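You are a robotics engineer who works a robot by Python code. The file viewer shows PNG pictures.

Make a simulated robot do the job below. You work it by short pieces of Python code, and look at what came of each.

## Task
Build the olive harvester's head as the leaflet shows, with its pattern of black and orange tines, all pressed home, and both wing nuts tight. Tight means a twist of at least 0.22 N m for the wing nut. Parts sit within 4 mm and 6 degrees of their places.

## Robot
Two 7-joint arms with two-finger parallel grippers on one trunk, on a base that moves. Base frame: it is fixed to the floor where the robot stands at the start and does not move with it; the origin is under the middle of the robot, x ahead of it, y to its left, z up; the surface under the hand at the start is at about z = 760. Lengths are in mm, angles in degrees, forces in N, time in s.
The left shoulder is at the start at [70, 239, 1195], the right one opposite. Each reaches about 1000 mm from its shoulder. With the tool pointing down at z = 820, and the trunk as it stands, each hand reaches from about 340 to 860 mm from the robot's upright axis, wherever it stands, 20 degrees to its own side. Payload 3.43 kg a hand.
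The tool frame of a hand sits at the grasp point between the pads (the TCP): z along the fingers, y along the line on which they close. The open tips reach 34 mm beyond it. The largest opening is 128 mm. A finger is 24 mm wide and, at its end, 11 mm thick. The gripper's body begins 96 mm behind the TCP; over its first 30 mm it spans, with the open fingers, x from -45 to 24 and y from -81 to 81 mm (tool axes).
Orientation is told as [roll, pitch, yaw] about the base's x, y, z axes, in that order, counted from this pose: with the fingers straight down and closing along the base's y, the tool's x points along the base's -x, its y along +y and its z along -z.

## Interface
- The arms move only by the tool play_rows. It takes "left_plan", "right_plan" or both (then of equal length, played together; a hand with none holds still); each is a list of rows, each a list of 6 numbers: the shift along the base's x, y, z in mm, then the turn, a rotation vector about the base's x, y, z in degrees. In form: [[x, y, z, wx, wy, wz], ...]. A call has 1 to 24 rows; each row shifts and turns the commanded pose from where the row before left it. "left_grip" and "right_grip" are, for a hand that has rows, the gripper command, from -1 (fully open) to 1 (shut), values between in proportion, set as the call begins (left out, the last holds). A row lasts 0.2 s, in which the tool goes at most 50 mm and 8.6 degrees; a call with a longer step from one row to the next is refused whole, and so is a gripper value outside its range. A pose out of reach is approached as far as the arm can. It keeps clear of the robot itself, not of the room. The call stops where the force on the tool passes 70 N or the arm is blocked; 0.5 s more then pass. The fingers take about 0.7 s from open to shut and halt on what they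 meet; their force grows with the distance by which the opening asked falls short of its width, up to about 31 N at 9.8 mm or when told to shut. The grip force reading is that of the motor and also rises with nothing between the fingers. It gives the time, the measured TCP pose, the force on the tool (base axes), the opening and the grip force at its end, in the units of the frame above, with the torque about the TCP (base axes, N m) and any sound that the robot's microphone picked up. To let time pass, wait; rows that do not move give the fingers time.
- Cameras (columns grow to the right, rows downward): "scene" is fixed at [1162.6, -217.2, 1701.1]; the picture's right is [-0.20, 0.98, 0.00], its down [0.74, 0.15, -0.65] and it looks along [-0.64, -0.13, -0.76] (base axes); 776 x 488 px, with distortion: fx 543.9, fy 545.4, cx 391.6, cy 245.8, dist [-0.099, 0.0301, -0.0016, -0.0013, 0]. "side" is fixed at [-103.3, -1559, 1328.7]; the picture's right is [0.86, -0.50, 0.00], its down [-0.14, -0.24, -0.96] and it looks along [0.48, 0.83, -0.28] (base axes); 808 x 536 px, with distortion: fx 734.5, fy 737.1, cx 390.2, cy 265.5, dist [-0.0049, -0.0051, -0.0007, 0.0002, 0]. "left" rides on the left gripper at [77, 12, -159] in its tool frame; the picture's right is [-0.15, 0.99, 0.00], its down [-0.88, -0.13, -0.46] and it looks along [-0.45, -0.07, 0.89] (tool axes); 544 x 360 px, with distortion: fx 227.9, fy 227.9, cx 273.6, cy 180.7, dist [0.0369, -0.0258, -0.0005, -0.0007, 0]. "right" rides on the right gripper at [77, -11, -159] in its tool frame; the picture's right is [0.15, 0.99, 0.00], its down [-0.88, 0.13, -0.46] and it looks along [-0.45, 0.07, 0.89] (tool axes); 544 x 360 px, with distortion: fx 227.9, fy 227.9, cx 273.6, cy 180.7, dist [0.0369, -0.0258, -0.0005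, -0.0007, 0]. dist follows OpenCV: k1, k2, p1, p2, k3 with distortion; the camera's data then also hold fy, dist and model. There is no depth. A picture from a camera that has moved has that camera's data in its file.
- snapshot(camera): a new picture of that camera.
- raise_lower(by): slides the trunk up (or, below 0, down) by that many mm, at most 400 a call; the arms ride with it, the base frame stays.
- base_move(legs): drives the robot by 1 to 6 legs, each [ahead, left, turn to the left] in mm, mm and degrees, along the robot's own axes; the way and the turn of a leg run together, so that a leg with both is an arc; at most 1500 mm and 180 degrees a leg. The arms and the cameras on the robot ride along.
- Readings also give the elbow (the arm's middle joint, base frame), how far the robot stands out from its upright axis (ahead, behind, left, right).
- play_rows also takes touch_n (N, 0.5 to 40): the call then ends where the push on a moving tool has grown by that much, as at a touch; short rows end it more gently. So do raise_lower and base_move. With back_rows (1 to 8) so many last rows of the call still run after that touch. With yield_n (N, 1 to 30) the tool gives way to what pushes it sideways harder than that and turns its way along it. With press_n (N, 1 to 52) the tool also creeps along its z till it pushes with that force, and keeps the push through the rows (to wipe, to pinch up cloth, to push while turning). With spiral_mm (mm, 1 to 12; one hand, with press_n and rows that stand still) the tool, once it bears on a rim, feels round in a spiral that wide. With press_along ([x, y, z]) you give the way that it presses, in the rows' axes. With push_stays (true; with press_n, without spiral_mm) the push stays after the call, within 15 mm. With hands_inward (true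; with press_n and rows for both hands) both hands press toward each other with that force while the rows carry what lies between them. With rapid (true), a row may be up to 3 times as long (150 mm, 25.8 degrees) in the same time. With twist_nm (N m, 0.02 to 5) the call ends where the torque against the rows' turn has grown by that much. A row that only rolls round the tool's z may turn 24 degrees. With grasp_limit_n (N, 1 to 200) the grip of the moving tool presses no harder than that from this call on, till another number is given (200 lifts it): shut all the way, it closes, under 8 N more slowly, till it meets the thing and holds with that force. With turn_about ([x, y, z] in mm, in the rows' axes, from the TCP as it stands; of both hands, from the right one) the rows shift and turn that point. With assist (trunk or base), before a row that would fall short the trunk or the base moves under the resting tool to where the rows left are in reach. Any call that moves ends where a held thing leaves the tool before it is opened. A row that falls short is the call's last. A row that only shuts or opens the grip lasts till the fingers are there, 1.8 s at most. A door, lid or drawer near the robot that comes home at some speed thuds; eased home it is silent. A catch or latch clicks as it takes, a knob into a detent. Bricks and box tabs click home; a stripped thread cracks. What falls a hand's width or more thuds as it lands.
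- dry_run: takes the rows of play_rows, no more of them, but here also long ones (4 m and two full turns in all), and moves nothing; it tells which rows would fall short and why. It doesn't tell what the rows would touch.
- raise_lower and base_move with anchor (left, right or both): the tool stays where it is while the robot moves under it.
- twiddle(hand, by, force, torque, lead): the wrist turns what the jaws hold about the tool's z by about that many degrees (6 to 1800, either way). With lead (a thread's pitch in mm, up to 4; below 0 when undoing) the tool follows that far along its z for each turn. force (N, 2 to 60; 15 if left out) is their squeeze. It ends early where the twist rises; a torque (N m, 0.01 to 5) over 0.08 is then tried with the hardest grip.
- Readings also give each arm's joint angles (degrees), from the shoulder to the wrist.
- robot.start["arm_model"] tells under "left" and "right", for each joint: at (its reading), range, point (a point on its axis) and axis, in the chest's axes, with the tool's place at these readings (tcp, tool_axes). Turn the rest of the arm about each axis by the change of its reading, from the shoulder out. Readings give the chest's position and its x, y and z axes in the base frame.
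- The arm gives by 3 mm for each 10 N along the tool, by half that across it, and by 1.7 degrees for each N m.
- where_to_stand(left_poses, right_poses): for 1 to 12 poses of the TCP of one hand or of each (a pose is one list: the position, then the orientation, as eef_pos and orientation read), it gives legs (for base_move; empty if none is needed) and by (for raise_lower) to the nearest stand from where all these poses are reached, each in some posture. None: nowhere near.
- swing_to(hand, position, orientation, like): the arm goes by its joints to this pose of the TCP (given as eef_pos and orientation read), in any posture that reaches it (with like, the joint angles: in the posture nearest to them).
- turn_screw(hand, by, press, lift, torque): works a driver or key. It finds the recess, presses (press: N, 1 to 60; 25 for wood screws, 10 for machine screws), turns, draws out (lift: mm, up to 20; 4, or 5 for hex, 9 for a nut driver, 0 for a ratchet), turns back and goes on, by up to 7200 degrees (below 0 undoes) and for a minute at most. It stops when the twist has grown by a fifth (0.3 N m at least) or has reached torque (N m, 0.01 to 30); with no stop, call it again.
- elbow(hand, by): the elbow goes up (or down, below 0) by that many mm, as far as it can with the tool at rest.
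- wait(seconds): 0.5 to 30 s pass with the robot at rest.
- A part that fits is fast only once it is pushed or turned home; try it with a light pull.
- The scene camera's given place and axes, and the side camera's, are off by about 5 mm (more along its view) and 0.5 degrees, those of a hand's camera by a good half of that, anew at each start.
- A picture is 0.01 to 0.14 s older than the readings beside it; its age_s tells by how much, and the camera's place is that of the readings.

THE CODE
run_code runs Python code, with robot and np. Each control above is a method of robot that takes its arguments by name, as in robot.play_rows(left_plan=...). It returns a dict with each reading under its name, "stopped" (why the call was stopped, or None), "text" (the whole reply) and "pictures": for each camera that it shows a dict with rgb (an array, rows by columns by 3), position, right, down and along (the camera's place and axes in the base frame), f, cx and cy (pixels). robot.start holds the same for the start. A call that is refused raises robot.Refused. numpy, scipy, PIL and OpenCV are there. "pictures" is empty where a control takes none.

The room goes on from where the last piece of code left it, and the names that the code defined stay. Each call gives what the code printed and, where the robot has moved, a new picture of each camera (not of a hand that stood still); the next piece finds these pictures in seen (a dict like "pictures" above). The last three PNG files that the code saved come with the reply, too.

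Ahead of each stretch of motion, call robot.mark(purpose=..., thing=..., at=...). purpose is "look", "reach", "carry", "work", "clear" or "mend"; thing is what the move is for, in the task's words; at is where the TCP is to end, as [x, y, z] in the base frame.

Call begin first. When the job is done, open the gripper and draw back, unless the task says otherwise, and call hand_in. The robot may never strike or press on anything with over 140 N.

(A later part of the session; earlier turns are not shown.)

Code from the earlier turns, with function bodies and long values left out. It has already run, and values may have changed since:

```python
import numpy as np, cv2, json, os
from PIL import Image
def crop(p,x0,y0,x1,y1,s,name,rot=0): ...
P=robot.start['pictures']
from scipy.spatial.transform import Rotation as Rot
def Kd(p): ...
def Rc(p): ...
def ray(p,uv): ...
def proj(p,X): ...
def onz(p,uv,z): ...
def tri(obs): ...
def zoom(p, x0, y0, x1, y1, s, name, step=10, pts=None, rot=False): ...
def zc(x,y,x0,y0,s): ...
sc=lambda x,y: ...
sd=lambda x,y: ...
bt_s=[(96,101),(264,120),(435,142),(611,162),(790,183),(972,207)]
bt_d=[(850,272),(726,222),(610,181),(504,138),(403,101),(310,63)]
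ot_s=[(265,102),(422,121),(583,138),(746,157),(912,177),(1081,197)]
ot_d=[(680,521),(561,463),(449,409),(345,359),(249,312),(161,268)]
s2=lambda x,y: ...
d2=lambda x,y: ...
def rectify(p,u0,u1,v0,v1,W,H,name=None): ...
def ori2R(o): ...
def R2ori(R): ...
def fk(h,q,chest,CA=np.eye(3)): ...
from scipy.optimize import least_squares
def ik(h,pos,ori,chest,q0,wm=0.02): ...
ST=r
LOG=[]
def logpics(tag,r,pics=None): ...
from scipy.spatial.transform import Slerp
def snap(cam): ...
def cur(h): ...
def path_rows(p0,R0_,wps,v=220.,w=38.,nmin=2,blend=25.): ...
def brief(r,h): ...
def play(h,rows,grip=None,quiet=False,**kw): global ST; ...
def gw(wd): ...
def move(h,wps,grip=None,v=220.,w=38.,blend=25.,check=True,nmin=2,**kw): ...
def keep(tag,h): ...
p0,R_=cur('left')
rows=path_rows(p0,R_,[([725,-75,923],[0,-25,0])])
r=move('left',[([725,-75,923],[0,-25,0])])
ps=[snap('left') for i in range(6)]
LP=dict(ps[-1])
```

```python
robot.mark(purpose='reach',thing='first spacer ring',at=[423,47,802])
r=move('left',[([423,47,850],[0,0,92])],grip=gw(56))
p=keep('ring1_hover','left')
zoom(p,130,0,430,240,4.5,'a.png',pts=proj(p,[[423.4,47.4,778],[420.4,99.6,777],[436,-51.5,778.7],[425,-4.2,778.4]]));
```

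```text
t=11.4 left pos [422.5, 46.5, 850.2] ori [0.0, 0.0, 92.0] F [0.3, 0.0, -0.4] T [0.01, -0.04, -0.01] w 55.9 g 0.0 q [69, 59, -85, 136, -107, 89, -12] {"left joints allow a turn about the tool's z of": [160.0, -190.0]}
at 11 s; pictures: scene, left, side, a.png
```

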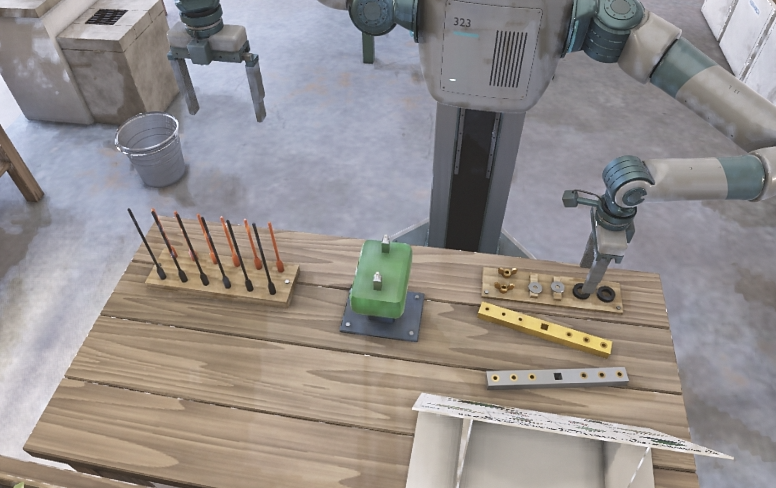

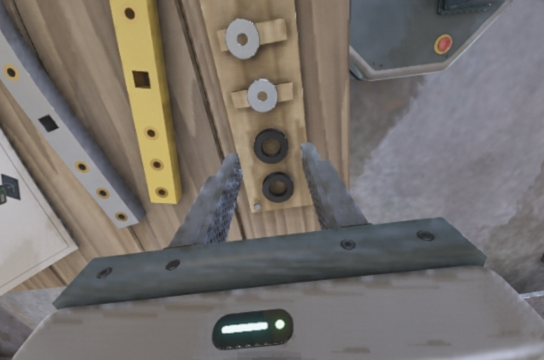

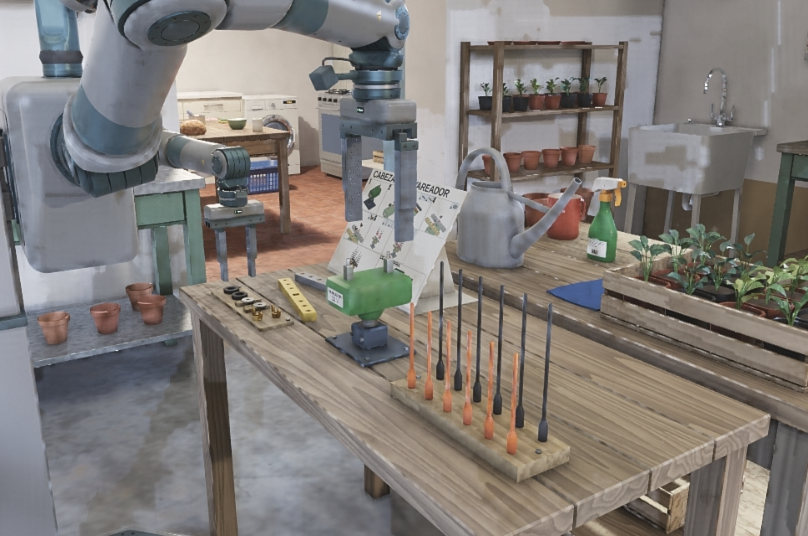

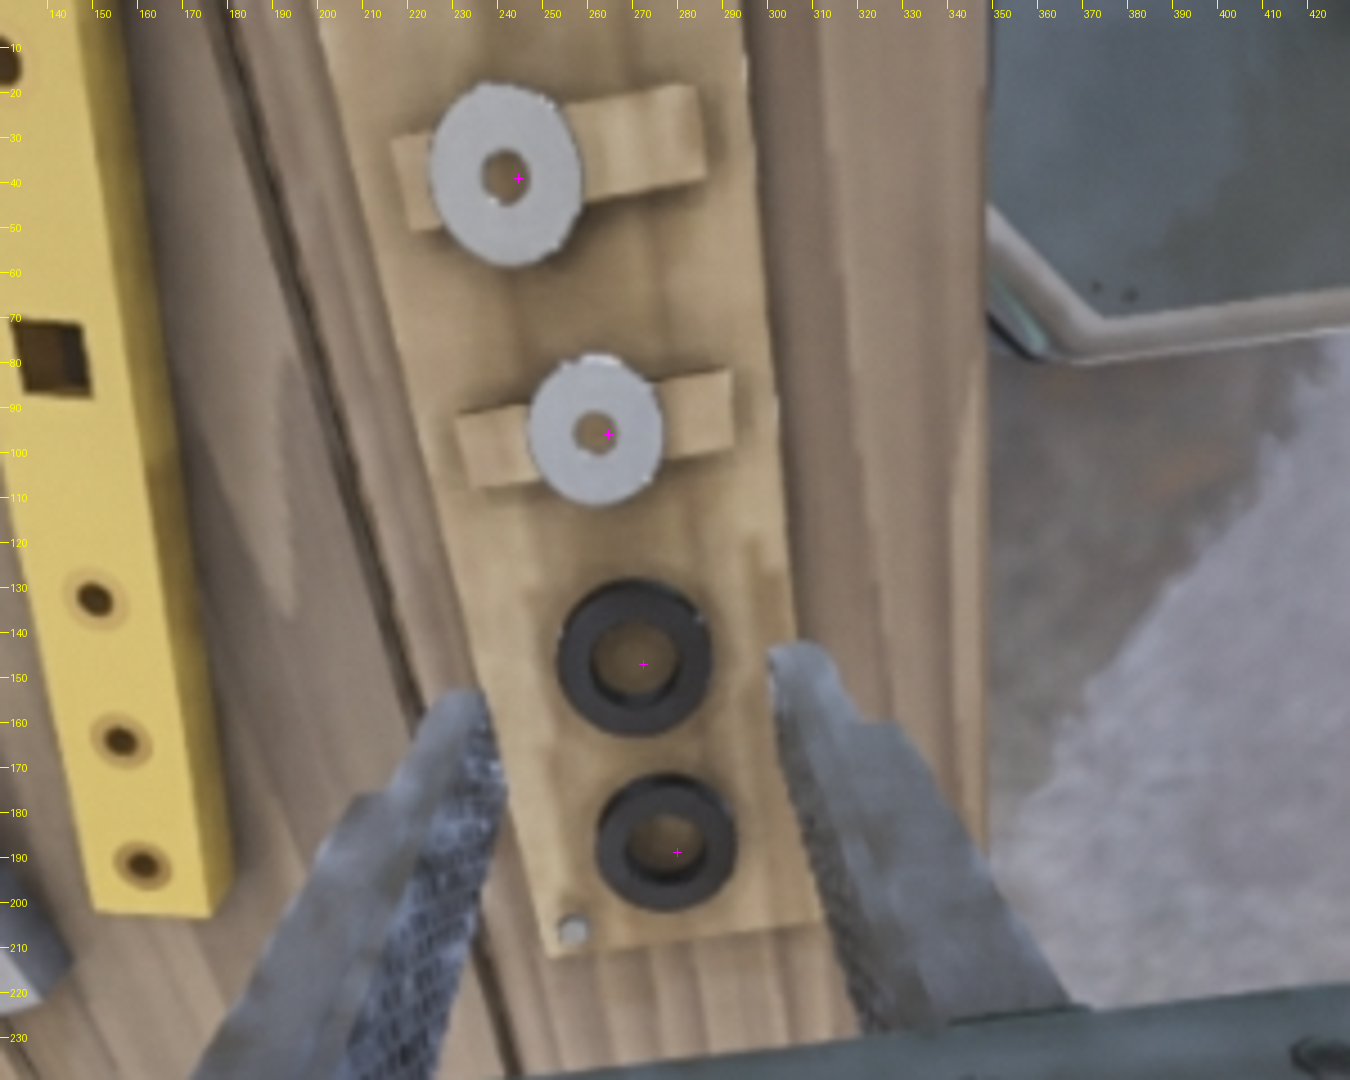

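```python
def gray(p): return (p['rgb'] if isinstance(p,dict) else p).astype(float)@np.array([.3,.55,.15])
def blob(p,uv,r,sign=-1,img=None,it=4):
    g=gray(p) if img is None else img
    u,v=uv; s=8
    for _ in range(it):
        xs=np.arange(-r*s,r*s+1)/s
        X,Y=np.meshgrid(u+xs,v+xs)
        w=cv2.remap(g.astype(np.float32),X.astype(np.float32),Y.astype(np.float32),cv2.INTER_CUBIC,borderMode=cv2.BORDER_REPLICATE)*sign
        d=np.hypot(X-u,Y-v); m=d<=r
        bg=np.median(w[(d>r*.8)&m]); pk=np.percentile(w[d<r*.6],97)
        ww=np.clip((w-bg)/(pk-bg+1e-6)-0.4,0,0.2)*m
        u,v=(ww*X).sum()/ww.sum(),(ww*Y).sum()/ww.sum()
    return np.array([u,v])
PIC={('start',k):dict(p=P[k],cam=k) for k in P}
def reg():
    for e in LOG: PIC[(e['tag'],e['cam'])]=e
reg()
OBS=[] # (key,name,uv,sigma)
def add(key,name,uv,r=None,sig=0.4,sign=-1):
    uv=np.array(uv,float)
    if r: uv=blob(PIC[key]['p'],uv,r,sign)
    global OBS
    OBS=[o for o in OBS if not(o[0]==key and o[1]==name)]
    OBS.append((key,name,uv,sig)); return uv
kS,kD,kL,kR=[('start',c) for c in('scene','side','left','right')]
for n,u in dict(y1=(669,356),y2=(734,376),y3=(801,398),y4=(995,457),y5=(1065,479),y6=(1135,500),g1=(702,632),g2=(775,630),g3=(848,628),g4=(1055,622),g5=(1126,619),g6=(1197,617)).items(): add(kS,n,s2(*u),3.5,.3)
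add(kS,'ysq',s2(899,427),6,.3);add(kS,'gsq',s2(952,625),6,.3)
add(kS,'w1',s2(861,268));add(kS,'w2',s2(950,266));add(kS,'r1',s2(1046,280),sig=.6);add(kS,'r2',s2(1144,291),sig=.6)
add(kS,'sA',s2(666,288));add(kS,'sB',s2(1194,351));add(kS,'pA',s2(112,416));add(kS,'pB',s2(388,307));add(kS,'pC',s2(365,452))
add(kS,'pn',s2(263,66),sig=.7);add(kS,'pf',s2(229,214),sig=.7)
for n,u in dict(y1=(648,425),y2=(626,395),y3=(605,368),y4=(546,290),y5=(528,266),y6=(509,242),ysq=(574,327),g6=(617,201),g5=(665,219),g4=(716,237),w1=(359,387),w2=(288,357),r1=(237,320),r2=(188,289),sA=(527,476),pA=(1238,651),pB=(806,581),pn=(890,112),pf=(1129,70)).items(): add(kD,n,d2(*u),sig=.5)
l0=lambda x,y: zc(x,y,30,0,4)
for n,u in dict(y1=(734,198),y2=(799,201),y3=(863,204),y4=(1044,212),y5=(1106,214),y6=(1170,216),g1=(846,474),g2=(898,454),g3=(950,433),g4=(1106,370),g5=(1163,348),g6=(1221,326)).items(): add(kL,n,l0(*u),3.5,.3)
add(kL,'ysq',l0(954,208),6,.3);add(kL,'gsq',l0(1027,402),6,.3);add(kL,'sA',l0(705,91));add(kL,'pB',l0(476,220));add(kL,'pC',l0(541,390))
r0=lambda x,y: zc(x,y,260,120,5)
for n,u in dict(y1=(681,328),y2=(743,349),y3=(804,369),y4=(974,424),y5=(1030,443),y6=(1085,461),g4=(941,563),g5=(1007,560),g6=(1072,557)).items(): add(kR,n,r0(*u),3.,.4)
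add(kR,'ysq',r0(889,396),5,.3)
for n,u in dict(w1=(943,213),w2=(1051,205),r1=(1150,212),r2=(1252,223),sA=(702,224),sB=(1256,282),pA=(104,395),pB=(391,263)).items(): add(kR,n,r0(*u),sig=.5)
kH=('ring1_hover','left'); h0=lambda x,y: zc(x,y,130,0,4.5)
for n,u in dict(y3=(129.5,14),y4=h0(95,600),y5=h0(121,741),y6=h0(142,865),g3=(11.5,72.5),g4=(82.5,166),g5=(103,193),g6=(121.5,216)).items(): add(kH,n,u,7 if n=='y3' else 5.5,.4)
add(kH,'ysq',h0(52,358),14,.4); add(kH,'gsq',(48,123),13,.4)
for n,u in dict(w1=(506,175),w2=(596,430),r1=(635,660),r2=(666,846),sB=(573,930)).items(): add(kH,n,h0(*u))
kF=('leaf','left')
for n,u in dict(g1=(206.5,31),g2=(238.5,17.5),g3=(273,3)).items():
    if n!='g3': add(kF,n,u,6,.4)
for i in range(6):
    add(kS,f'bt{i}',sc(*bt_s[i]),sig=.5);add(kD,f'bt{i}',sd(*bt_d[i]),sig=.5);add(kS,f'ot{i}',sc(*ot_s[i]),sig=.5);add(kD,f'ot{i}',sd(*ot_d[i]),sig=.5)
CAL={c:np.zeros(6) for c in('scene','side','left','right')}
def cor(p,cam,c=None,extra=None):
    c=CAL[cam] if c is None else c
    if extra is not None: c=c+extra
    R=Rc(p); q=dict(p)
    q['position']=np.array(p['position'])+R.T@c[:3]
    R2=Rot.from_rotvec(np.radians(c[3:])).as_matrix().T@R
    q['right'],q['down'],q['along']=R2
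    return q
LM={}
EXTRA=[]  # functions (cal, lm)-> residuals
def bundle(verbose=True,pp=(0.3,0.06)):
    names=sorted({o[1] for o in OBS if sum(1 for q in OBS if q[1]==o[1])>1})
    obs=[o for o in OBS if o[1] in names]
    keys=sorted({o[0] for o in obs}); hk=[k for k in keys if k[1] in('left','right')]
    for n in names:
        if n not in LM: LM[n]=tri([(cor(PIC[o[0]]['p'],o[0][1]),o[2]) for o in obs if o[1]==n])[0]
    cams=list(CAL); x0=np.r_[np.concatenate([CAL[c] for c in cams]),np.zeros(6*len(hk)),np.concatenate([LM[n] for n in names])]
    pri={'scene':[5,5,8,.4,.4,.4],'side':[5,5,8,.4,.4,.4],'left':[2,2,3,.25,.25,.25],'right':[2,2,3,.25,.25,.25]}
    grp={k:[o for o in obs if o[0]==k] for k in keys}
    def un(x):
        cal={c:x[6*i:6*i+6] for i,c in enumerate(cams)}; ex={k:x[24+6*i:30+6*i] for i,k in enumerate(hk)}
        lm={n:v for n,v in zip(names,x[24+6*len(hk):].reshape(-1,3))}; return cal,ex,lm
    def f(x,det=False):
        cal,ex,lm=un(x); res=[];out={}
        for k in keys:
            q=cor(PIC[k]['p'],k[1],cal[k[1]],ex.get(k))
            e=proj(q,np.array([lm[o[1]] for o in grp[k]]))-np.array([o[2] for o in grp[k]])
            out[k]=e; res.append((e/np.array([o[3] for o in grp[k]])[:,None]).ravel())
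        if det: return out
        for c in cams: res.append(cal[c]/pri[c])
        for k in hk: res.append(ex[k]/np.repeat(pp,3))
        for g in EXTRA: res.append(np.ravel(g(cal,lm)))
        return np.concatenate(res)
    r=least_squares(f,x0,loss='soft_l1',f_scale=2.,x_scale='jac',max_nfev=30)
    cal,ex,lm=un(r.x); CAL.update(cal); LM.update(lm)
    cov=np.linalg.pinv(r.jac.T@r.jac); sd_=np.sqrt(np.diag(cov))
    if verbose:
        for i,c in enumerate(cams): print(c,cal[c],'+-',sd_[6*i:6*i+6])
        for k,e in f(r.x,True).items():
            print(k,'rms %.2f'%np.sqrt((e**2).mean()),[(o[1],x.round(1).tolist()) for o,x in zip(grp[k],e) if np.linalg.norm(x)>1.0], ex.get(k,''))
    return ex
bundle()
for n in LM: print(n,LM[n])
```

```text
scene [ 1.83 -0.03 -5.29  0.17 -0.14 -0.01] +- [3.3  3.65 2.77 0.19 0.16 0.13]
side [-1.05  2.52  3.64 -0.01  0.09  0.13] +- [3.58 3.99 5.34 0.14 0.13 0.22]
left [ 1.15  0.46 -2.79 -0.03  0.42  0.13] +- [0.97 1.39 1.44 0.13 0.12 0.14]
right [ 1.83 -0.34  5.19  0.22 -0.   -0.16] +- [1.61 1.6  2.56 0.16 0.16 0.15]
('leaf', 'left') rms 0.05 [] [-0.07  0.05  0.02 -0.01 -0.01 -0.01]
('ring1_hover', 'left') rms 0.06 [] [ 0.03 -0.06  0.02  0.   -0.    0.02]
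('start', 'left') rms 0.10 [] [ 0.06  0.02 -0.07  0.01  0.03  0.  ]
('start', 'right') rms 0.19 [] [ 0.04 -0.01  0.04  0.01 -0.   -0.01]
('start', 'scene') rms 0.10 [] 
('start', 'side') rms 0.18 [] 
bt0 [ 570.53 -841.74  991.38]
bt1 [ 568.64 -791.86  991.89]
bt2 [ 566.18 -742.59  990.96]
bt3 [ 564.45 -692.58  991.37]
bt4 [ 561.9  -642.94  990.94]
bt5 [ 560.63 -592.51  991.24]
g1 [ 664.86 -119.83  779.86]
g2 [657.33 -85.52 779.96]
g3 [650.04 -51.59 780.42]
g4 [628.9   45.87 780.43]
g5 [621.54  80.01 780.43]
g6 [614.11 114.25 780.44]
gsq [639.65  -2.8  779.97]
ot0 [ 511.52 -844.31  931.35]
ot1 [ 509.57 -794.66  931.26]
ot2 [ 506.94 -744.96  931.39]
ot3 [ 504.57 -695.19  931.35]
ot4 [ 502.55 -645.28  931.36]
ot5 [ 500.82 -595.45  931.47]
pA [ 596.77 -422.49  770.43]
pB [ 501.95 -296.41  770.28]
pC [ 591.99 -292.92  769.99]
pf [ 594.48 -357.58  950.64]
pn [ 505.44 -360.8   949.94]
r1 [422.29  46.47 777.58]
r2 [420.02  98.2  777.21]
sA [ 461.11 -153.62  769.63]
sB [449.18 125.68 770.48]
w1 [435.48 -52.89 779.15]
w2 [424.53  -5.57 779.03]
y1 [ 511.41 -149.02  779.57]
y2 [ 517.84 -114.53  779.5 ]
y3 [524.31 -80.2  779.75]
y4 [542.12  17.95 780.22]
y5 [548.45  52.35 780.14]
y6 [554.72  86.73 780.23]
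ysq [533.01 -31.12 779.97]
at 11 s; pictures: none, as the robot has not moved
```

```python
r=move('left',[([422.3,46.5,804],[0,0,92])],v=90,touch_n=None) if False else move('left',[([422.3,46.5,804],[0,0,92])],v=90)
r=play('left',[[0]*6],grip=1)
p=keep('ring1_held','left')
q=cor(p,'left'); pos,R_=cur('left'); wd=ST['left_gripper_width']
zoom(p,210,100,340,200,9,'a.png',pts=proj(q,[pos+R_@np.array(v) for v in [[12,wd/2,34],[12,-wd/2,34],[0,0,804-777.5]]]));
```

```text
t=12.9 left pos [421.0, 45.1, 804.2] ori [0.1, 0.0, 92.0] F [0.1, -0.1, 0.8] T [0.0, 0.0, 0.0] w 55.9 g 0.1 q [65, 58, -88, 133, -114, 85, -12] {"left joints allow a turn about the tool's z of": [160.0, -190.0]}
t=14.0 left pos [420.9, 45.1, 804.2] ori [0.2, -0.1, 92.0] F [-0.4, 0.2, -1.0] T [0.0, 0.01, 0.0] w 36.9 g 31.2 q [65, 58, -88, 133, -113, 85, -12] {'left_mean force': [-0.1, -0.11, 0.02], 'right_mean force': [-0.03, 0.03, 0.0], "left joints allow a turn about the tool's z of": [160.0, -190.0]}
at 14 s; pictures: scene, left, side, a.png
```

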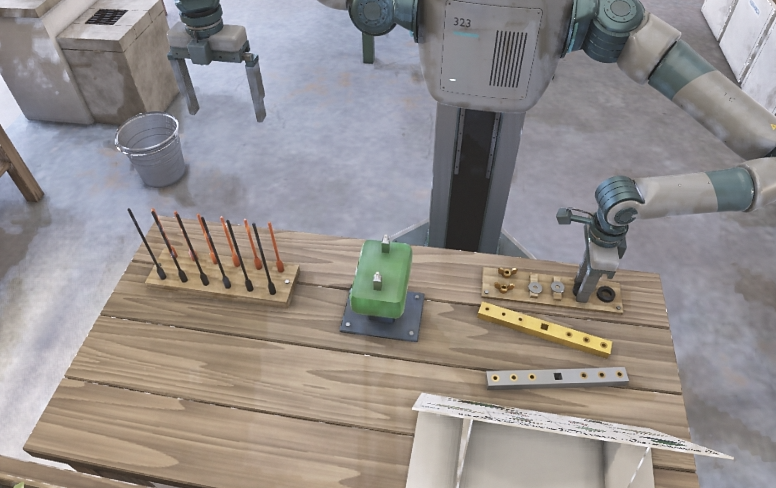

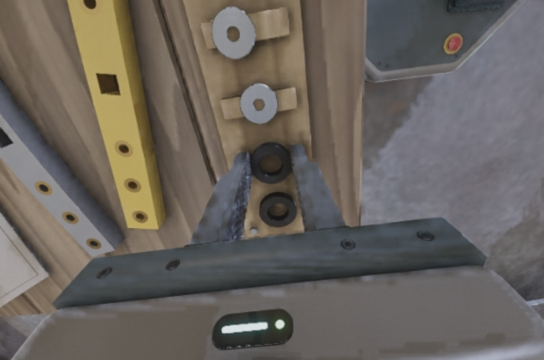

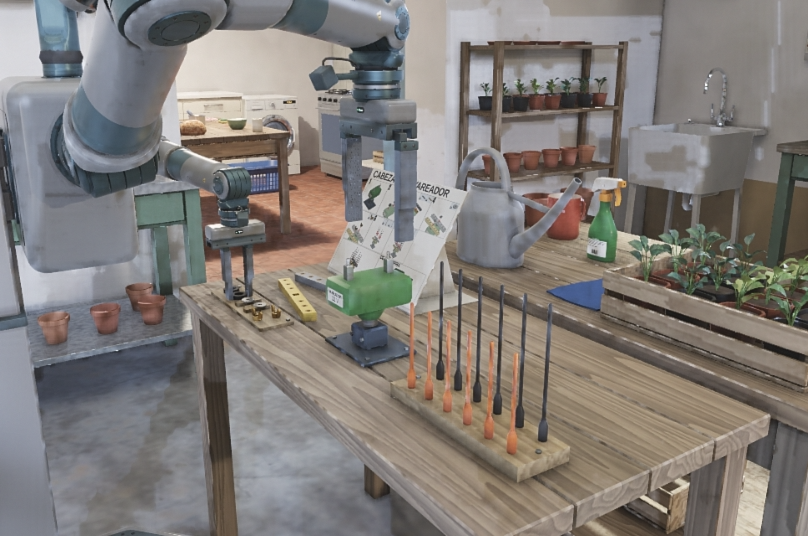

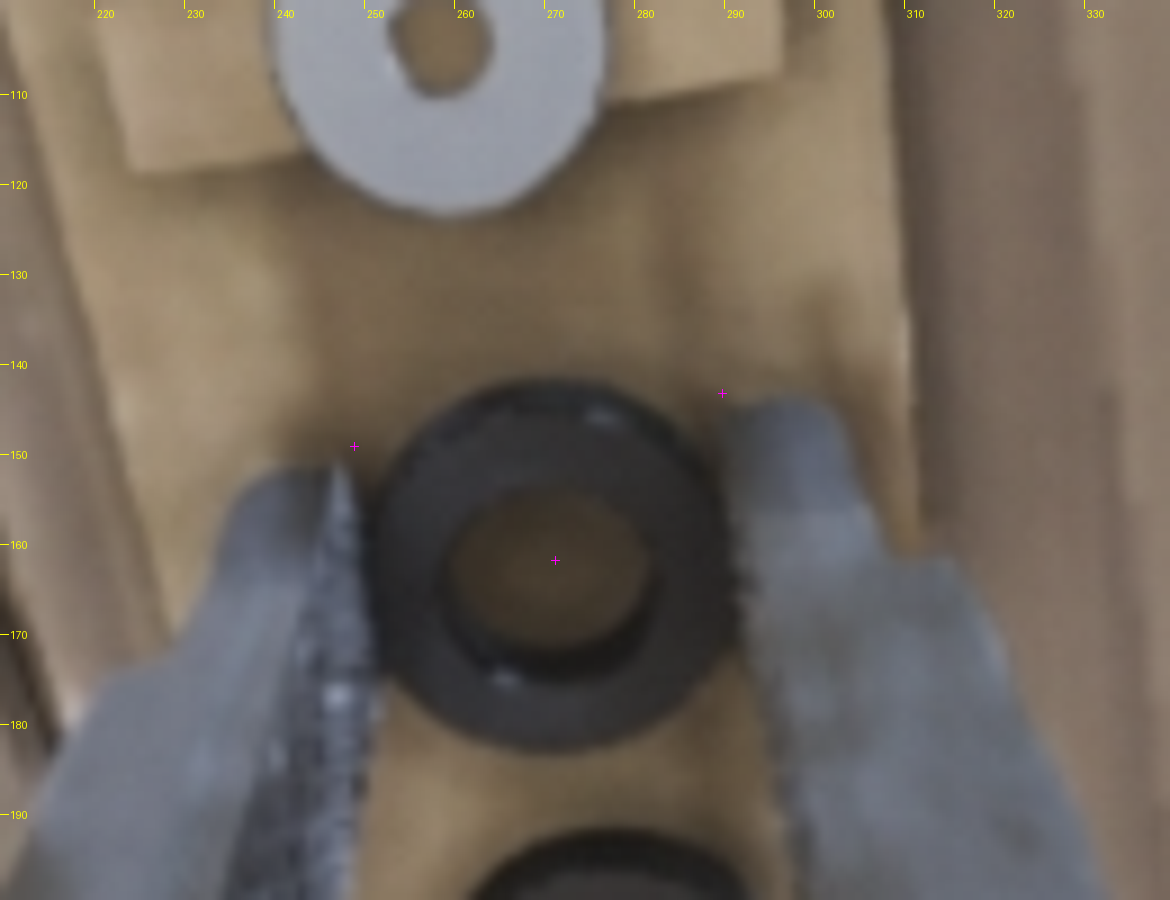

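```python
robot.mark(purpose='carry',thing='first spacer ring',at=[594.5,-357.6,945])
r=move('left',[([424,40,865],None),([575,-305,1000],[0,0,92])])
p=keep('ring1_way','left')
q=cor(p,'left')
zoom(p,200,30,420,220,6,'a.png',pts=proj(q,[LM['pf'],LM['pn']]));
```

```text
t=16.9 left pos [575.9, -302.9, 998.7] ori [0.0, 0.1, 92.1] F [0.5, 0.2, 0.3] T [0.01, 0.02, 0.01] w 36.9 g 30.8 q [88, 6, -80, 91, -93, 100, -3] {"left joints allow a turn about the tool's z of": [160.0, -170.0]}
at 17 s; pictures: scene, left, side, a.png
```

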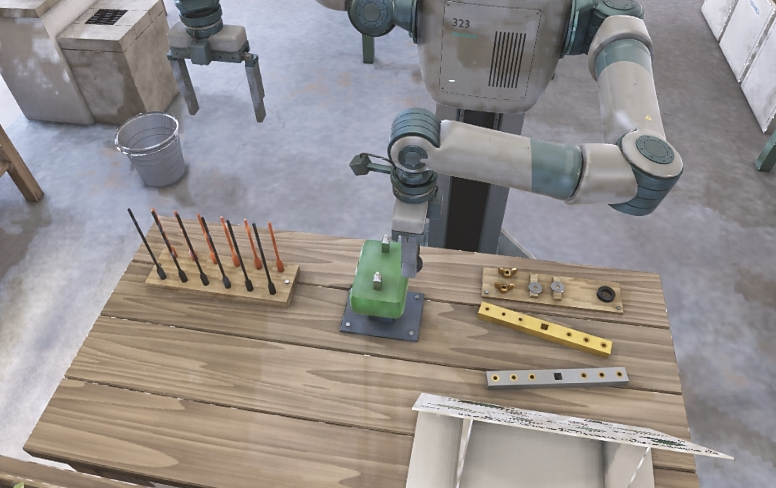

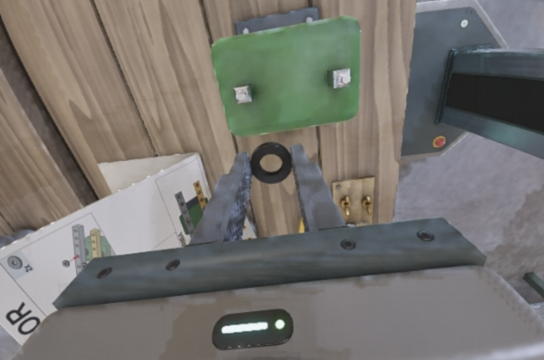

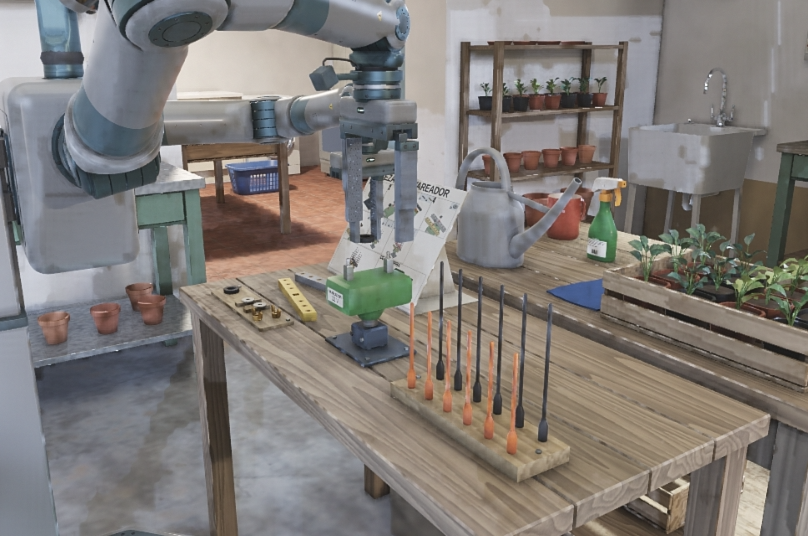

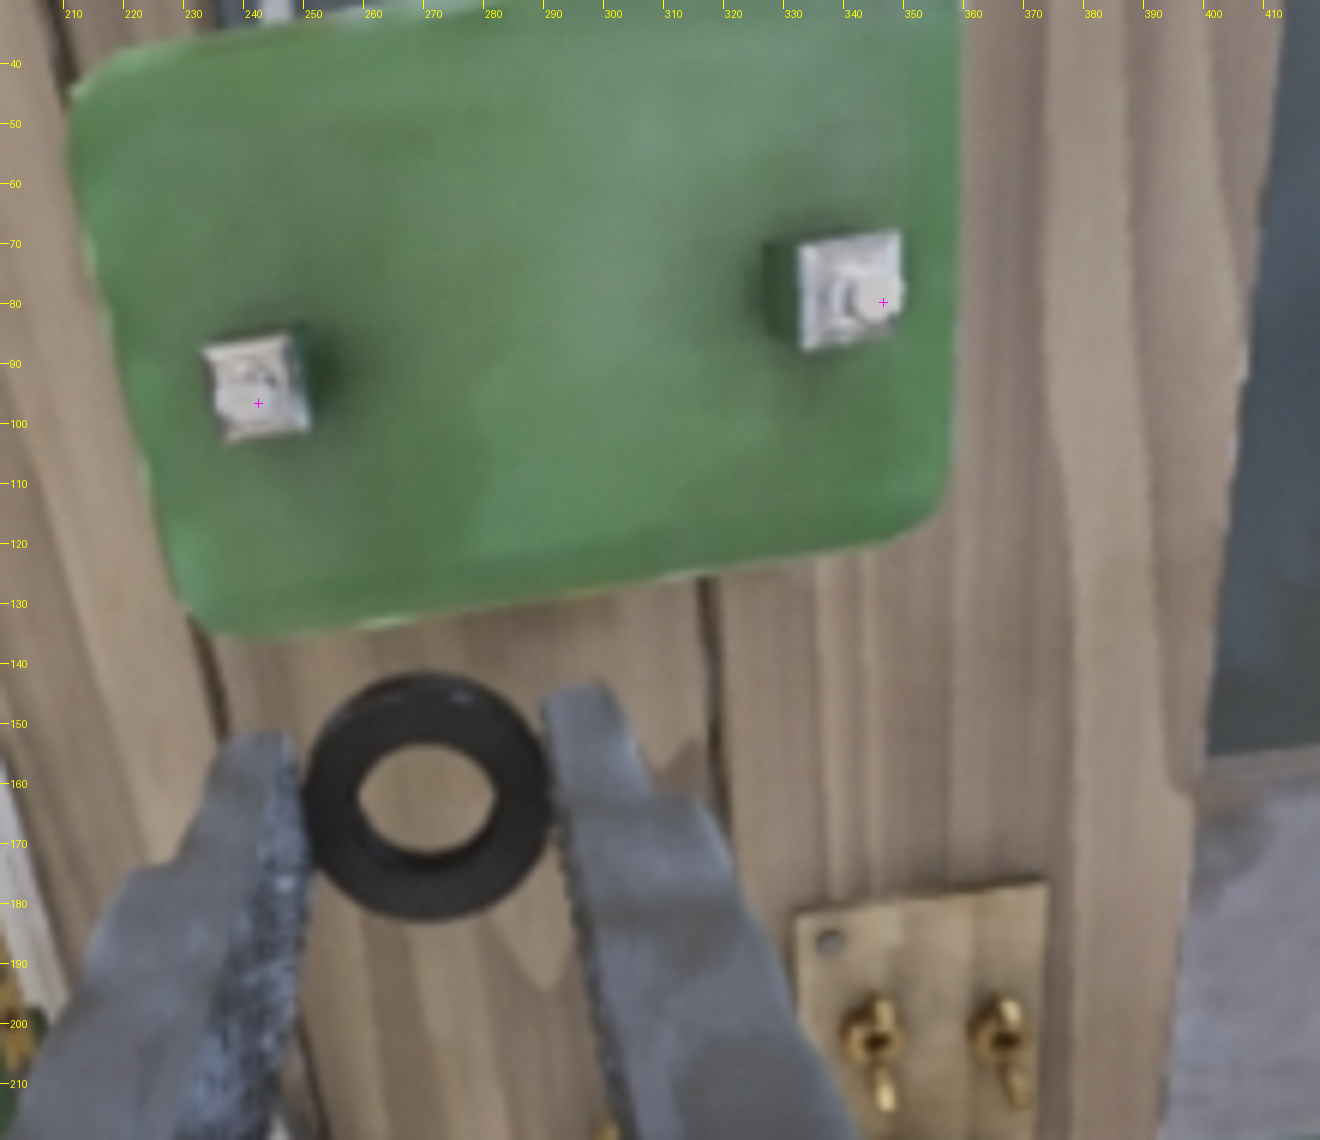

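```python
def montage(ims,name,cols=None):
    cols=cols or len(ims); W=max(i.width for i in ims);H=max(i.height for i in ims)
    M=Image.new('RGB',(W*cols,H*((len(ims)+cols-1)//cols)))
    for k,i in enumerate(ims): M.paste(i,(W*(k%cols),H*(k//cols)))
    M.save(name)
def around(key,X,rad=20,s=11,pts=None,step=5):
    e=PIC[key]; q=cor(e['p'],e['cam']); u,v=proj(q,X).round().astype(int)
    return zoom(e['p'],u-rad,v-rad,u+rad,v+rad,s,None,step,None if pts is None else proj(q,np.array(pts)))
reg()
kW=('ring1_way','left')
w0=lambda x,y: zc(x,y,200,30,6)
qw=cor(PIC[kW]['p'],'left')
for c in [[(203,346),(293,334),(311,430),(226,442)],[(799,245),(900,231),(899,336),(803,350)]]:
    X=onz(qw,np.array([w0(*u) for u in c]),937); print(X[:,:2].ravel(),X.mean(0),np.linalg.norm(np.roll(X,1,0)-X,axis=1))
def postpts(c,zs=(908,937),zt=950,a=7,yaw=2.4):
    Rz=Rot.from_euler('z',yaw,degrees=True).as_matrix()
    return [np.array([c[0],c[1],z])+Rz@np.array([i*a,j*a,0]) for z in zs for i in(-1,1) for j in(-1,1)]+[np.array([c[0],c[1],zt])]
ims=[]
for n in('pf','pn'):
    for k in (kS,kD,kL): ims.append(around(k,LM[n]-[0,0,20],pts=postpts(LM[n])))
montage(ims,'a.png',3)
ims=[]
for n in('pf','pn'):
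    for k in (kS,kD,kL): ims.append(around(k,LM[n]-[0,0,20]))
montage(ims,'b.png',3)
```

```text
[ 603.2  -364.97  589.49 -365.16  588.94 -351.41  602.31 -351.08] [ 595.99 -358.16  937.  ] [13.91 13.71 13.76 13.38]
[ 514.21 -368.75  499.68 -368.9   499.18 -354.75  513.44 -354.45] [ 506.63 -361.72  937.  ] [14.32 14.53 14.16 14.27]
at 17 s; pictures: a.png, b.png
```

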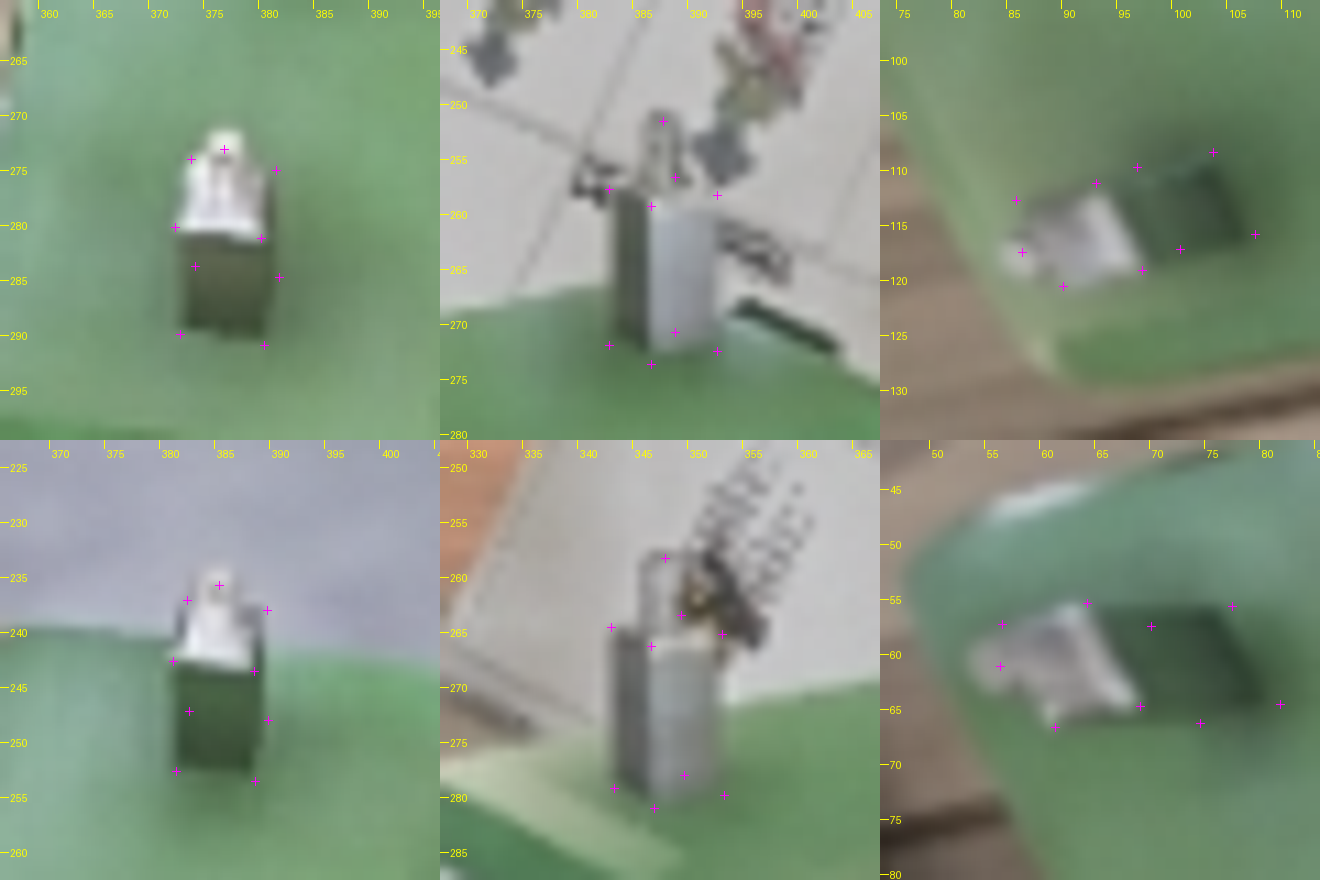

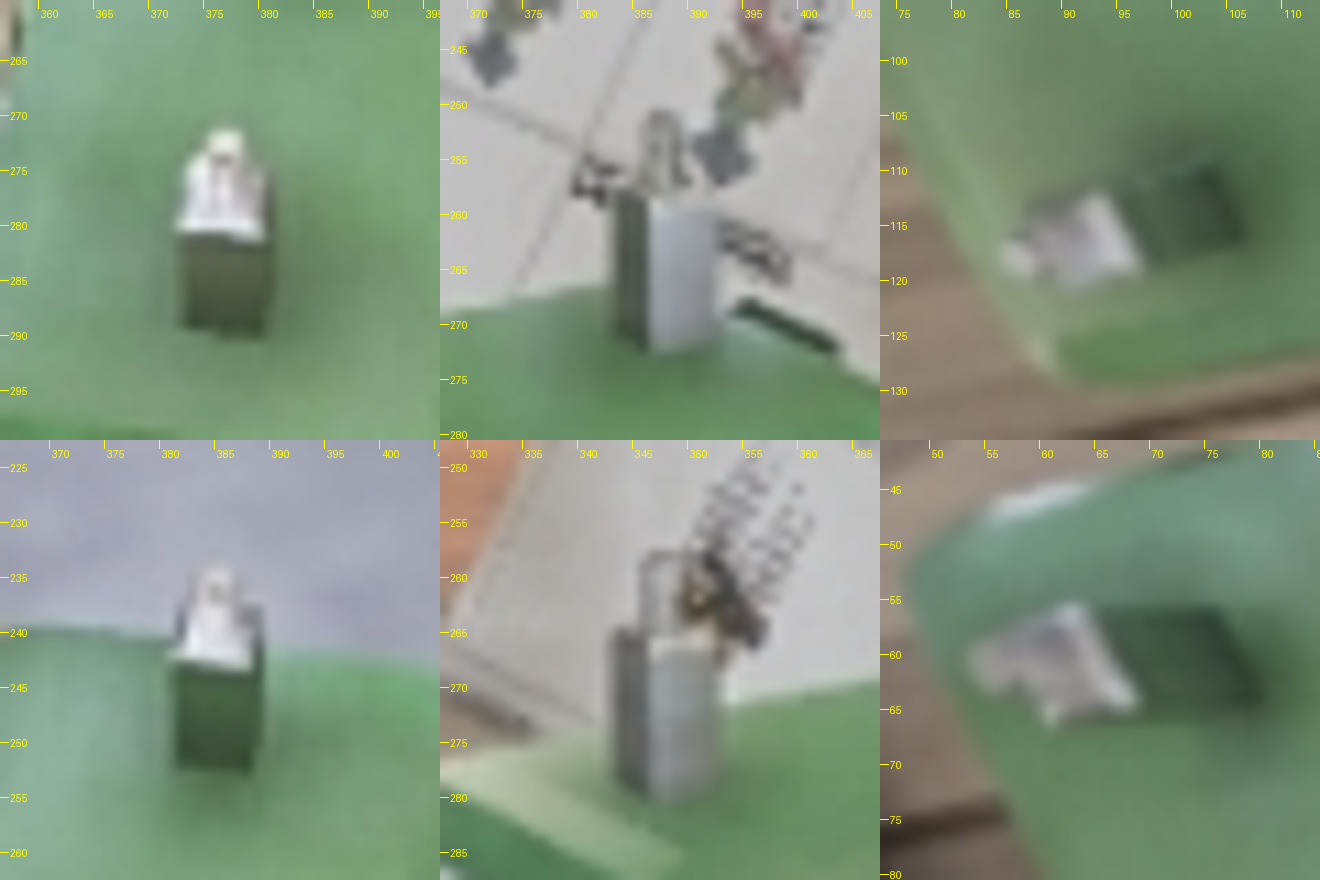

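```python
def samp(img,uv):
    uv=np.asarray(uv,np.float32); sh=uv.shape[:-1]; u=uv.reshape(-1,1,2)
    o=np.concatenate([cv2.remap(img.astype(np.float32),u[i:i+30000,:,0],u[i:i+30000,:,1],cv2.INTER_CUBIC,borderMode=cv2.BORDER_REPLICATE) for i in range(0,len(u),30000)])
    return o.reshape(sh+((3,) if img.ndim==3 else ()))
def fitcirc(q,C,rad,sign=0,img=None,angs=None,win=2.,fixr=False,ax=None,it=4):
    """circle in the plane (ax) through C; sign=+1: brighter outside. returns centre, radius, rms"""
    img=gray(q) if img is None else img
    C=np.array(C,float); e1,e2=(np.array([1.,0,0]),np.array([0,1.,0])) if ax is None else ax
    a=np.radians(np.arange(0,360,6) if angs is None else np.array(angs)); d=np.cos(a)[:,None]*e1+np.sin(a)[:,None]*e2
    for k in range(it):
        t=np.linspace(-win,win,41)
        X=C+d[:,None,:]*(rad+t)[None,:,None]
        I=samp(img,proj(q,X.reshape(-1,3)).reshape(len(a),len(t),2))
        G=np.gradient(I,axis=1)
        G=np.linalg.norm(G,axis=2) if I.ndim==3 else (np.abs(G) if sign==0 else np.maximum(G*sign,0))
        W=np.maximum(G-0.6*G.max(1,keepdims=True),0)+1e-9
        e=(W*t).sum(1)/W.sum(1); wt=np.sqrt(G.max(1)/G.max())
        A=np.c_[np.cos(a),np.sin(a)] if fixr else np.c_[np.cos(a),np.sin(a),np.ones(len(a))]
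        w=wt.copy()
        for j in range(5):
            s=np.linalg.lstsq(A*w[:,None],e*w,rcond=None)[0]; res=e-A@s; w=wt/np.sqrt(1+(res/0.25)**2)
        C=C+s[0]*e1+s[1]*e2
        if not fixr: rad+=s[2]
        win=max(win*.8,1.2)
    return C,rad,float(np.sqrt(np.sum((w*res)**2)/np.sum(w**2)))
def Q(key): return cor(PIC[key]['p'],key[1])
def intool(key,X): e=PIC[key]; return ori2R(e['ori']).T@(np.array(X)-e['pos'])
def fromtool(key,x): e=PIC[key]; return ori2R(e['ori'])@np.array(x)+e['pos']
kG=('ring1_held','left')
for key in (kH,kG):
    q=Q(key)
    for n in('w1','w2'):
        o=fitcirc(q,LM[n],15,-1,img=q['rgb'][...,2].astype(float)); i=fitcirc(q,LM[n],4.3,1,img=q['rgb'][...,2].astype(float)); print(key,n,o,i)
        add(key,n,proj(q,(o[0]+i[0])/2),sig=.25)
qg=Q(kG)
for n in['y4','y5','y6','g4','g5','g6']: add(kG,n,proj(qg,LM[n]),6,.4)
add(kG,'ysq',proj(qg,LM['ysq']),16,.5)
add(kW,'qf',w0(258,388),sig=.3);add(kW,'qn',w0(850.3,290.5),sig=.3);add(kW,'sA',w0(830,940),sig=.4)
add(kS,'qf',(376.2,277.6),sig=.4);add(kS,'qn',(385.4,240.2),sig=.4)
add(kD,'qf',(387.6,257.9),sig=.4);add(kD,'qn',(347.8,264.8),sig=.4)
add(kL,'qf',(91.6,115.7),sig=.5);add(kL,'qn',(62.0,60.8),sig=.5)
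OBS=[o for o in OBS if o[1] not in('pf','pn')]
# ring in hand: the top face's inner edge on the camera side, outer edge on the far side
Cw=fromtool(kW,[-1.8,0,26.7])
o=fitcirc(qw,Cw,19,1,angs=np.arange(35,150,5),fixr=True); i=fitcirc(qw,Cw,11,-1,angs=np.arange(195,350,5))
print('ring outer',intool(kW,o[0]),o[1:],'inner',intool(kW,i[0]),i[1:])
ringuv=proj(qw,(o[0]+i[0])/2)
def ringcon(cal,lm):
    q=cor(PIC[kW]['p'],'left',cal['left']); X=onz(q,ringuv,PIC[kW]['pos'][2]-26.7); return [intool(kW,X)[1]/0.3]
EXTRA=[ringcon,lambda cal,lm:[(lm['qf'][2]-lm['qn'][2])/.2]+[(lm[a+str(i)][2]-lm['ysq'][2])/.2 for a in 'yg' for i in range(1,7)]]
bundle()
for n in ['qf','qn','r1','r2','w1','w2','ysq','gsq','y1','y6','g1','g6']: print(n,LM[n])
print(np.linalg.norm(LM['qf']-LM['qn']),np.degrees(np.arctan2(*(LM['qf']-LM['qn'])[1::-1])))
print('ring in tool',intool(kW,onz(Q(kW),ringuv,PIC[kW]['pos'][2]-26.7)))
```

```text
('ring1_hover', 'left') w1 (array([435.53, -52.37, 779.15]), np.float64(14.574184123359734), 0.1799853516777178) (array([435.69, -52.46, 779.15]), np.float64(4.540012883579118), 0.1410850472247389)
('ring1_hover', 'left') w2 (array([424.62,  -4.86, 779.03]), np.float64(14.628691262862409), 0.2007963301115673) (array([424.76,  -4.82, 779.03]), np.float64(4.534390076301562), 0.1571707183518337)
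('ring1_held', 'left') w1 (array([435.44, -51.9 , 779.15]), np.float64(14.636839619047583), 0.1601470095108145) (array([435.85, -51.93, 779.15]), np.float64(4.503968296836859), 0.07037521548668434)
('ring1_held', 'left') w2 (array([424.85,  -4.69, 779.03]), np.float64(14.578935611837712), 0.2049725816907774) (array([425.03,  -4.56, 779.03]), np.float64(4.523456007444953), 0.14417632437032799)
ring outer [-1.91 -0.73 26.7 ] (19, 0.1035086894063076) inner [-1.98 -0.71 26.7 ] (np.float64(10.311822462325084), 0.0762083703799887)
scene [ 2.58  2.25 -7.69  0.24 -0.19 -0.01] +- [2.65 3.09 2.02 0.16 0.14 0.09]
side [ 0.93  2.    0.48 -0.07  0.04  0.14] +- [2.87 3.36 4.32 0.12 0.11 0.18]
left [ 1.46  0.32 -2.63 -0.06  0.53  0.07] +- [0.47 1.18 1.25 0.1  0.09 0.09]
right [ 1.57 -0.12  4.71  0.26 -0.04 -0.22] +- [1.43 1.58 2.34 0.16 0.15 0.13]
('leaf', 'left') rms 0.03 [] [-0.03  0.03  0.02 -0.01 -0.   -0.  ]
('ring1_held', 'left') rms 0.09 [] [ 0.08 -0.05 -0.2   0.01  0.01 -0.03]
('ring1_hover', 'left') rms 0.09 [] [-0.16 -0.05  0.36  0.   -0.    0.03]
('ring1_way', 'left') rms 0.12 [] [ 0.1   0.05 -0.02 -0.02  0.02  0.01]
('start', 'left') rms 0.12 [] [-0.01  0.04 -0.13  0.01 -0.01 -0.  ]
('start', 'right') rms 0.17 [] [ 0.03 -0.    0.04  0.01 -0.   -0.01]
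('start', 'scene') rms 0.13 [] 
('start', 'side') rms 0.20 [] 
qf [ 595.31 -357.92  935.99]
qn [ 505.54 -361.55  936.  ]
r1 [421.89  47.21 775.81]
r2 [419.57  99.23 775.38]
w1 [435.3  -52.16 777.29]
w2 [424.34  -4.4  777.16]
ysq [533.13 -30.65 778.37]
gsq [640.19  -2.04 778.18]
y1 [ 511.79 -148.77  778.35]
y6 [554.88  87.7  778.36]
g1 [ 665.64 -119.42  778.37]
g6 [614.56 115.37 778.41]
89.84093441804895 2.3175414182046263
ring in tool [-2.03 -0.05 26.7 ]
at 17 s; pictures: none, as the robot has not moved
```

```python
r=move('left',[([595.4,-360.2,998],None),([595.4,-360.2,979],[0,0,92.3])],v=90,blend=8)
p=keep('ring1_over','left'); reg(); k=('ring1_over','left')
ims=[around(k,fromtool(k,[-2,0,27]),rad=28,s=14),around(k,fromtool(k,[-2,0,27]),rad=28,s=14,pts=postpts(LM['qf'],zs=(936,),zt=951))]
montage(ims,'a.png')
print(fromtool(k,[-2.3,0,27.5])-LM['qf'])
```

```text
t=18.7 left pos [594.9, -361.7, 981.2] ori [-0.2, -0.2, 92.4] F [-0.5, 0.6, -0.5] T [-0.01, 0.0, -0.02] w 36.9 g 30.9 q [87, -3, -82, 79, -95, 98, -7] {"left joints allow a turn about the tool's z of": [160.0, -180.0]}
[-0.41 -1.39 17.72]
at 19 s; pictures: scene, left, side, a.png
```

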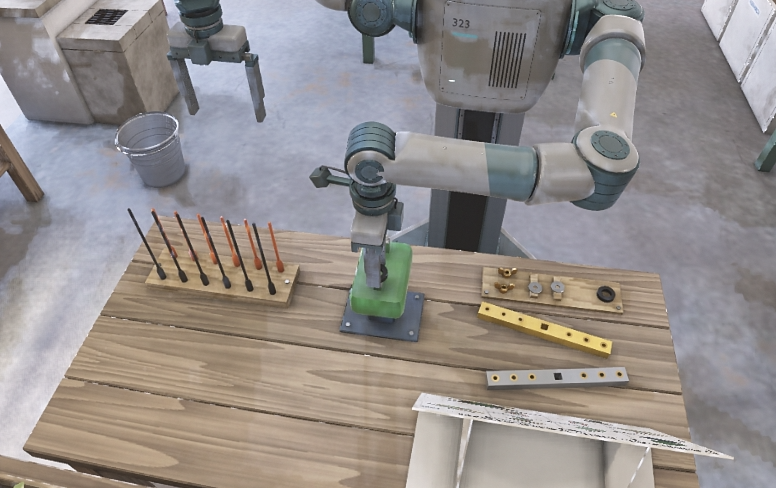

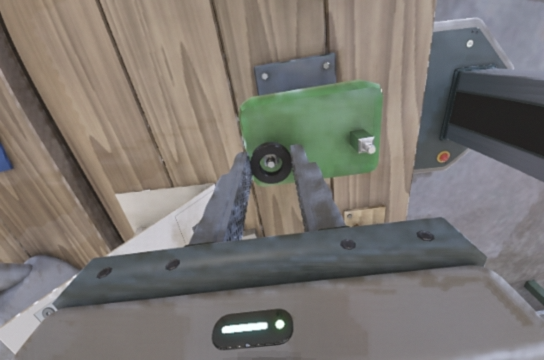

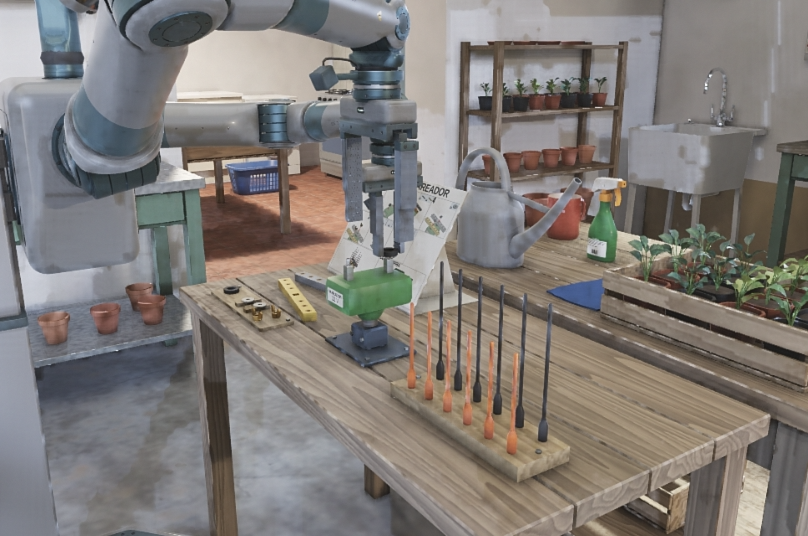

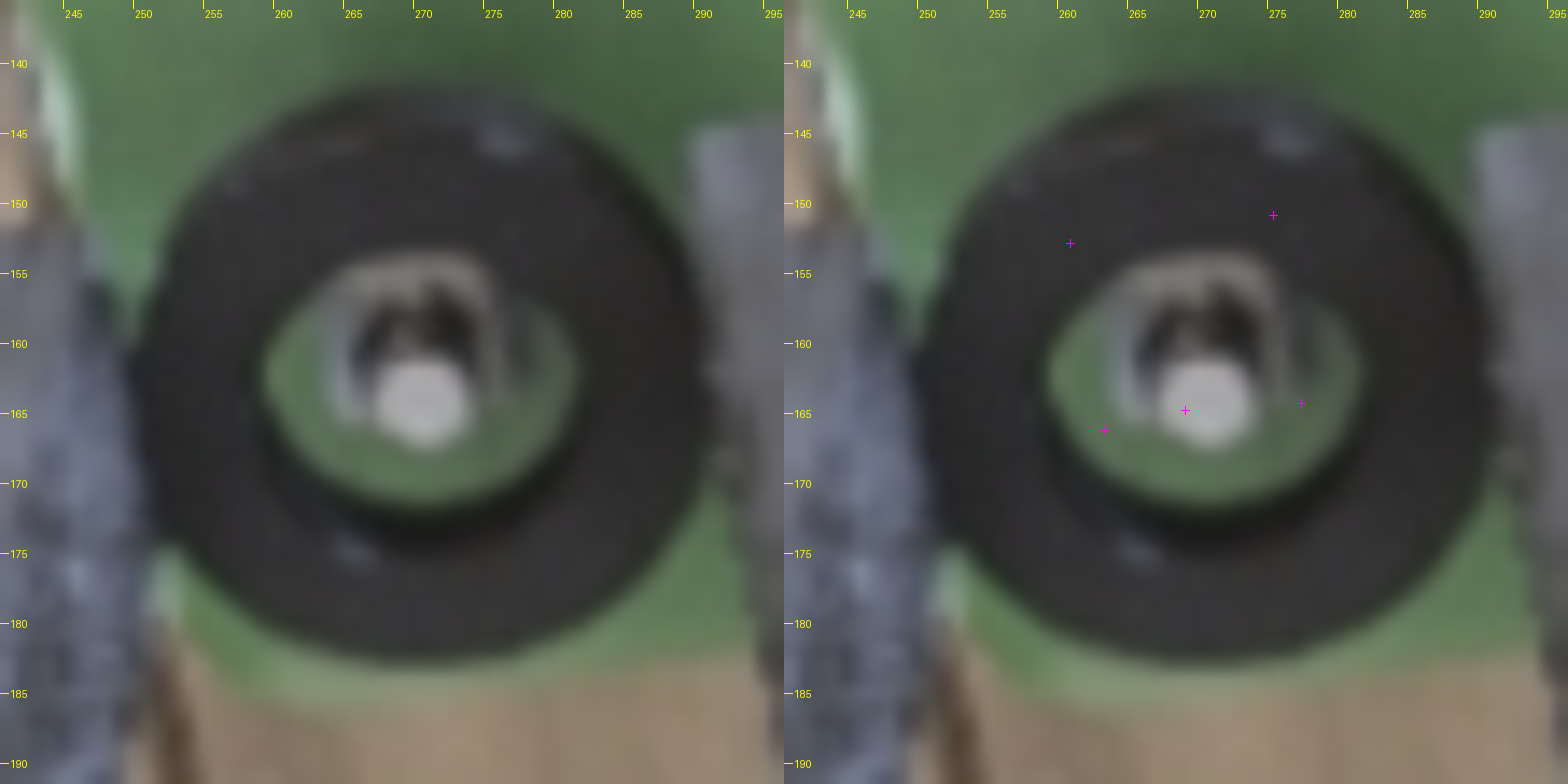

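```python
r=play('left',[[0,1.1,-3,0,0,0]]+[[0,0,-4,0,0,0]]*7+[[0,0,-2,0,0,0]]*4,touch_n=4)
p=keep('ring1_down','left'); reg(); k=('ring1_down','left')
montage([around(k,fromtool(k,[-2,0,27]),rad=35,s=10),zoom(snap('side'),365,240,415,290,14,None,5)],'a.png')
```

```text
t=21.8 left pos [596.8, -359.5, 945.9] ori [-0.1, -0.2, 92.5] F [-0.8, 0.7, 2.2] T [0.03, 0.0, 0.02] w 36.9 g 30.6 q [85, -2, -84, 79, -97, 95, -7] STOPPED: stopped in row 12 (left hand): the force on the tool changed by as much as was asked; the commanded pose now lies on the row's line, as far along as the tool got {"left joints allow a turn about the tool's z of": [160.0, -180.0], 'stopped in row 12 (left hand)': "the force on the tool changed by as much as was asked; the commanded pose now lies on the row's line, as far along as the tool got"}
at 22 s; pictures: scene, left, side, a.png
```

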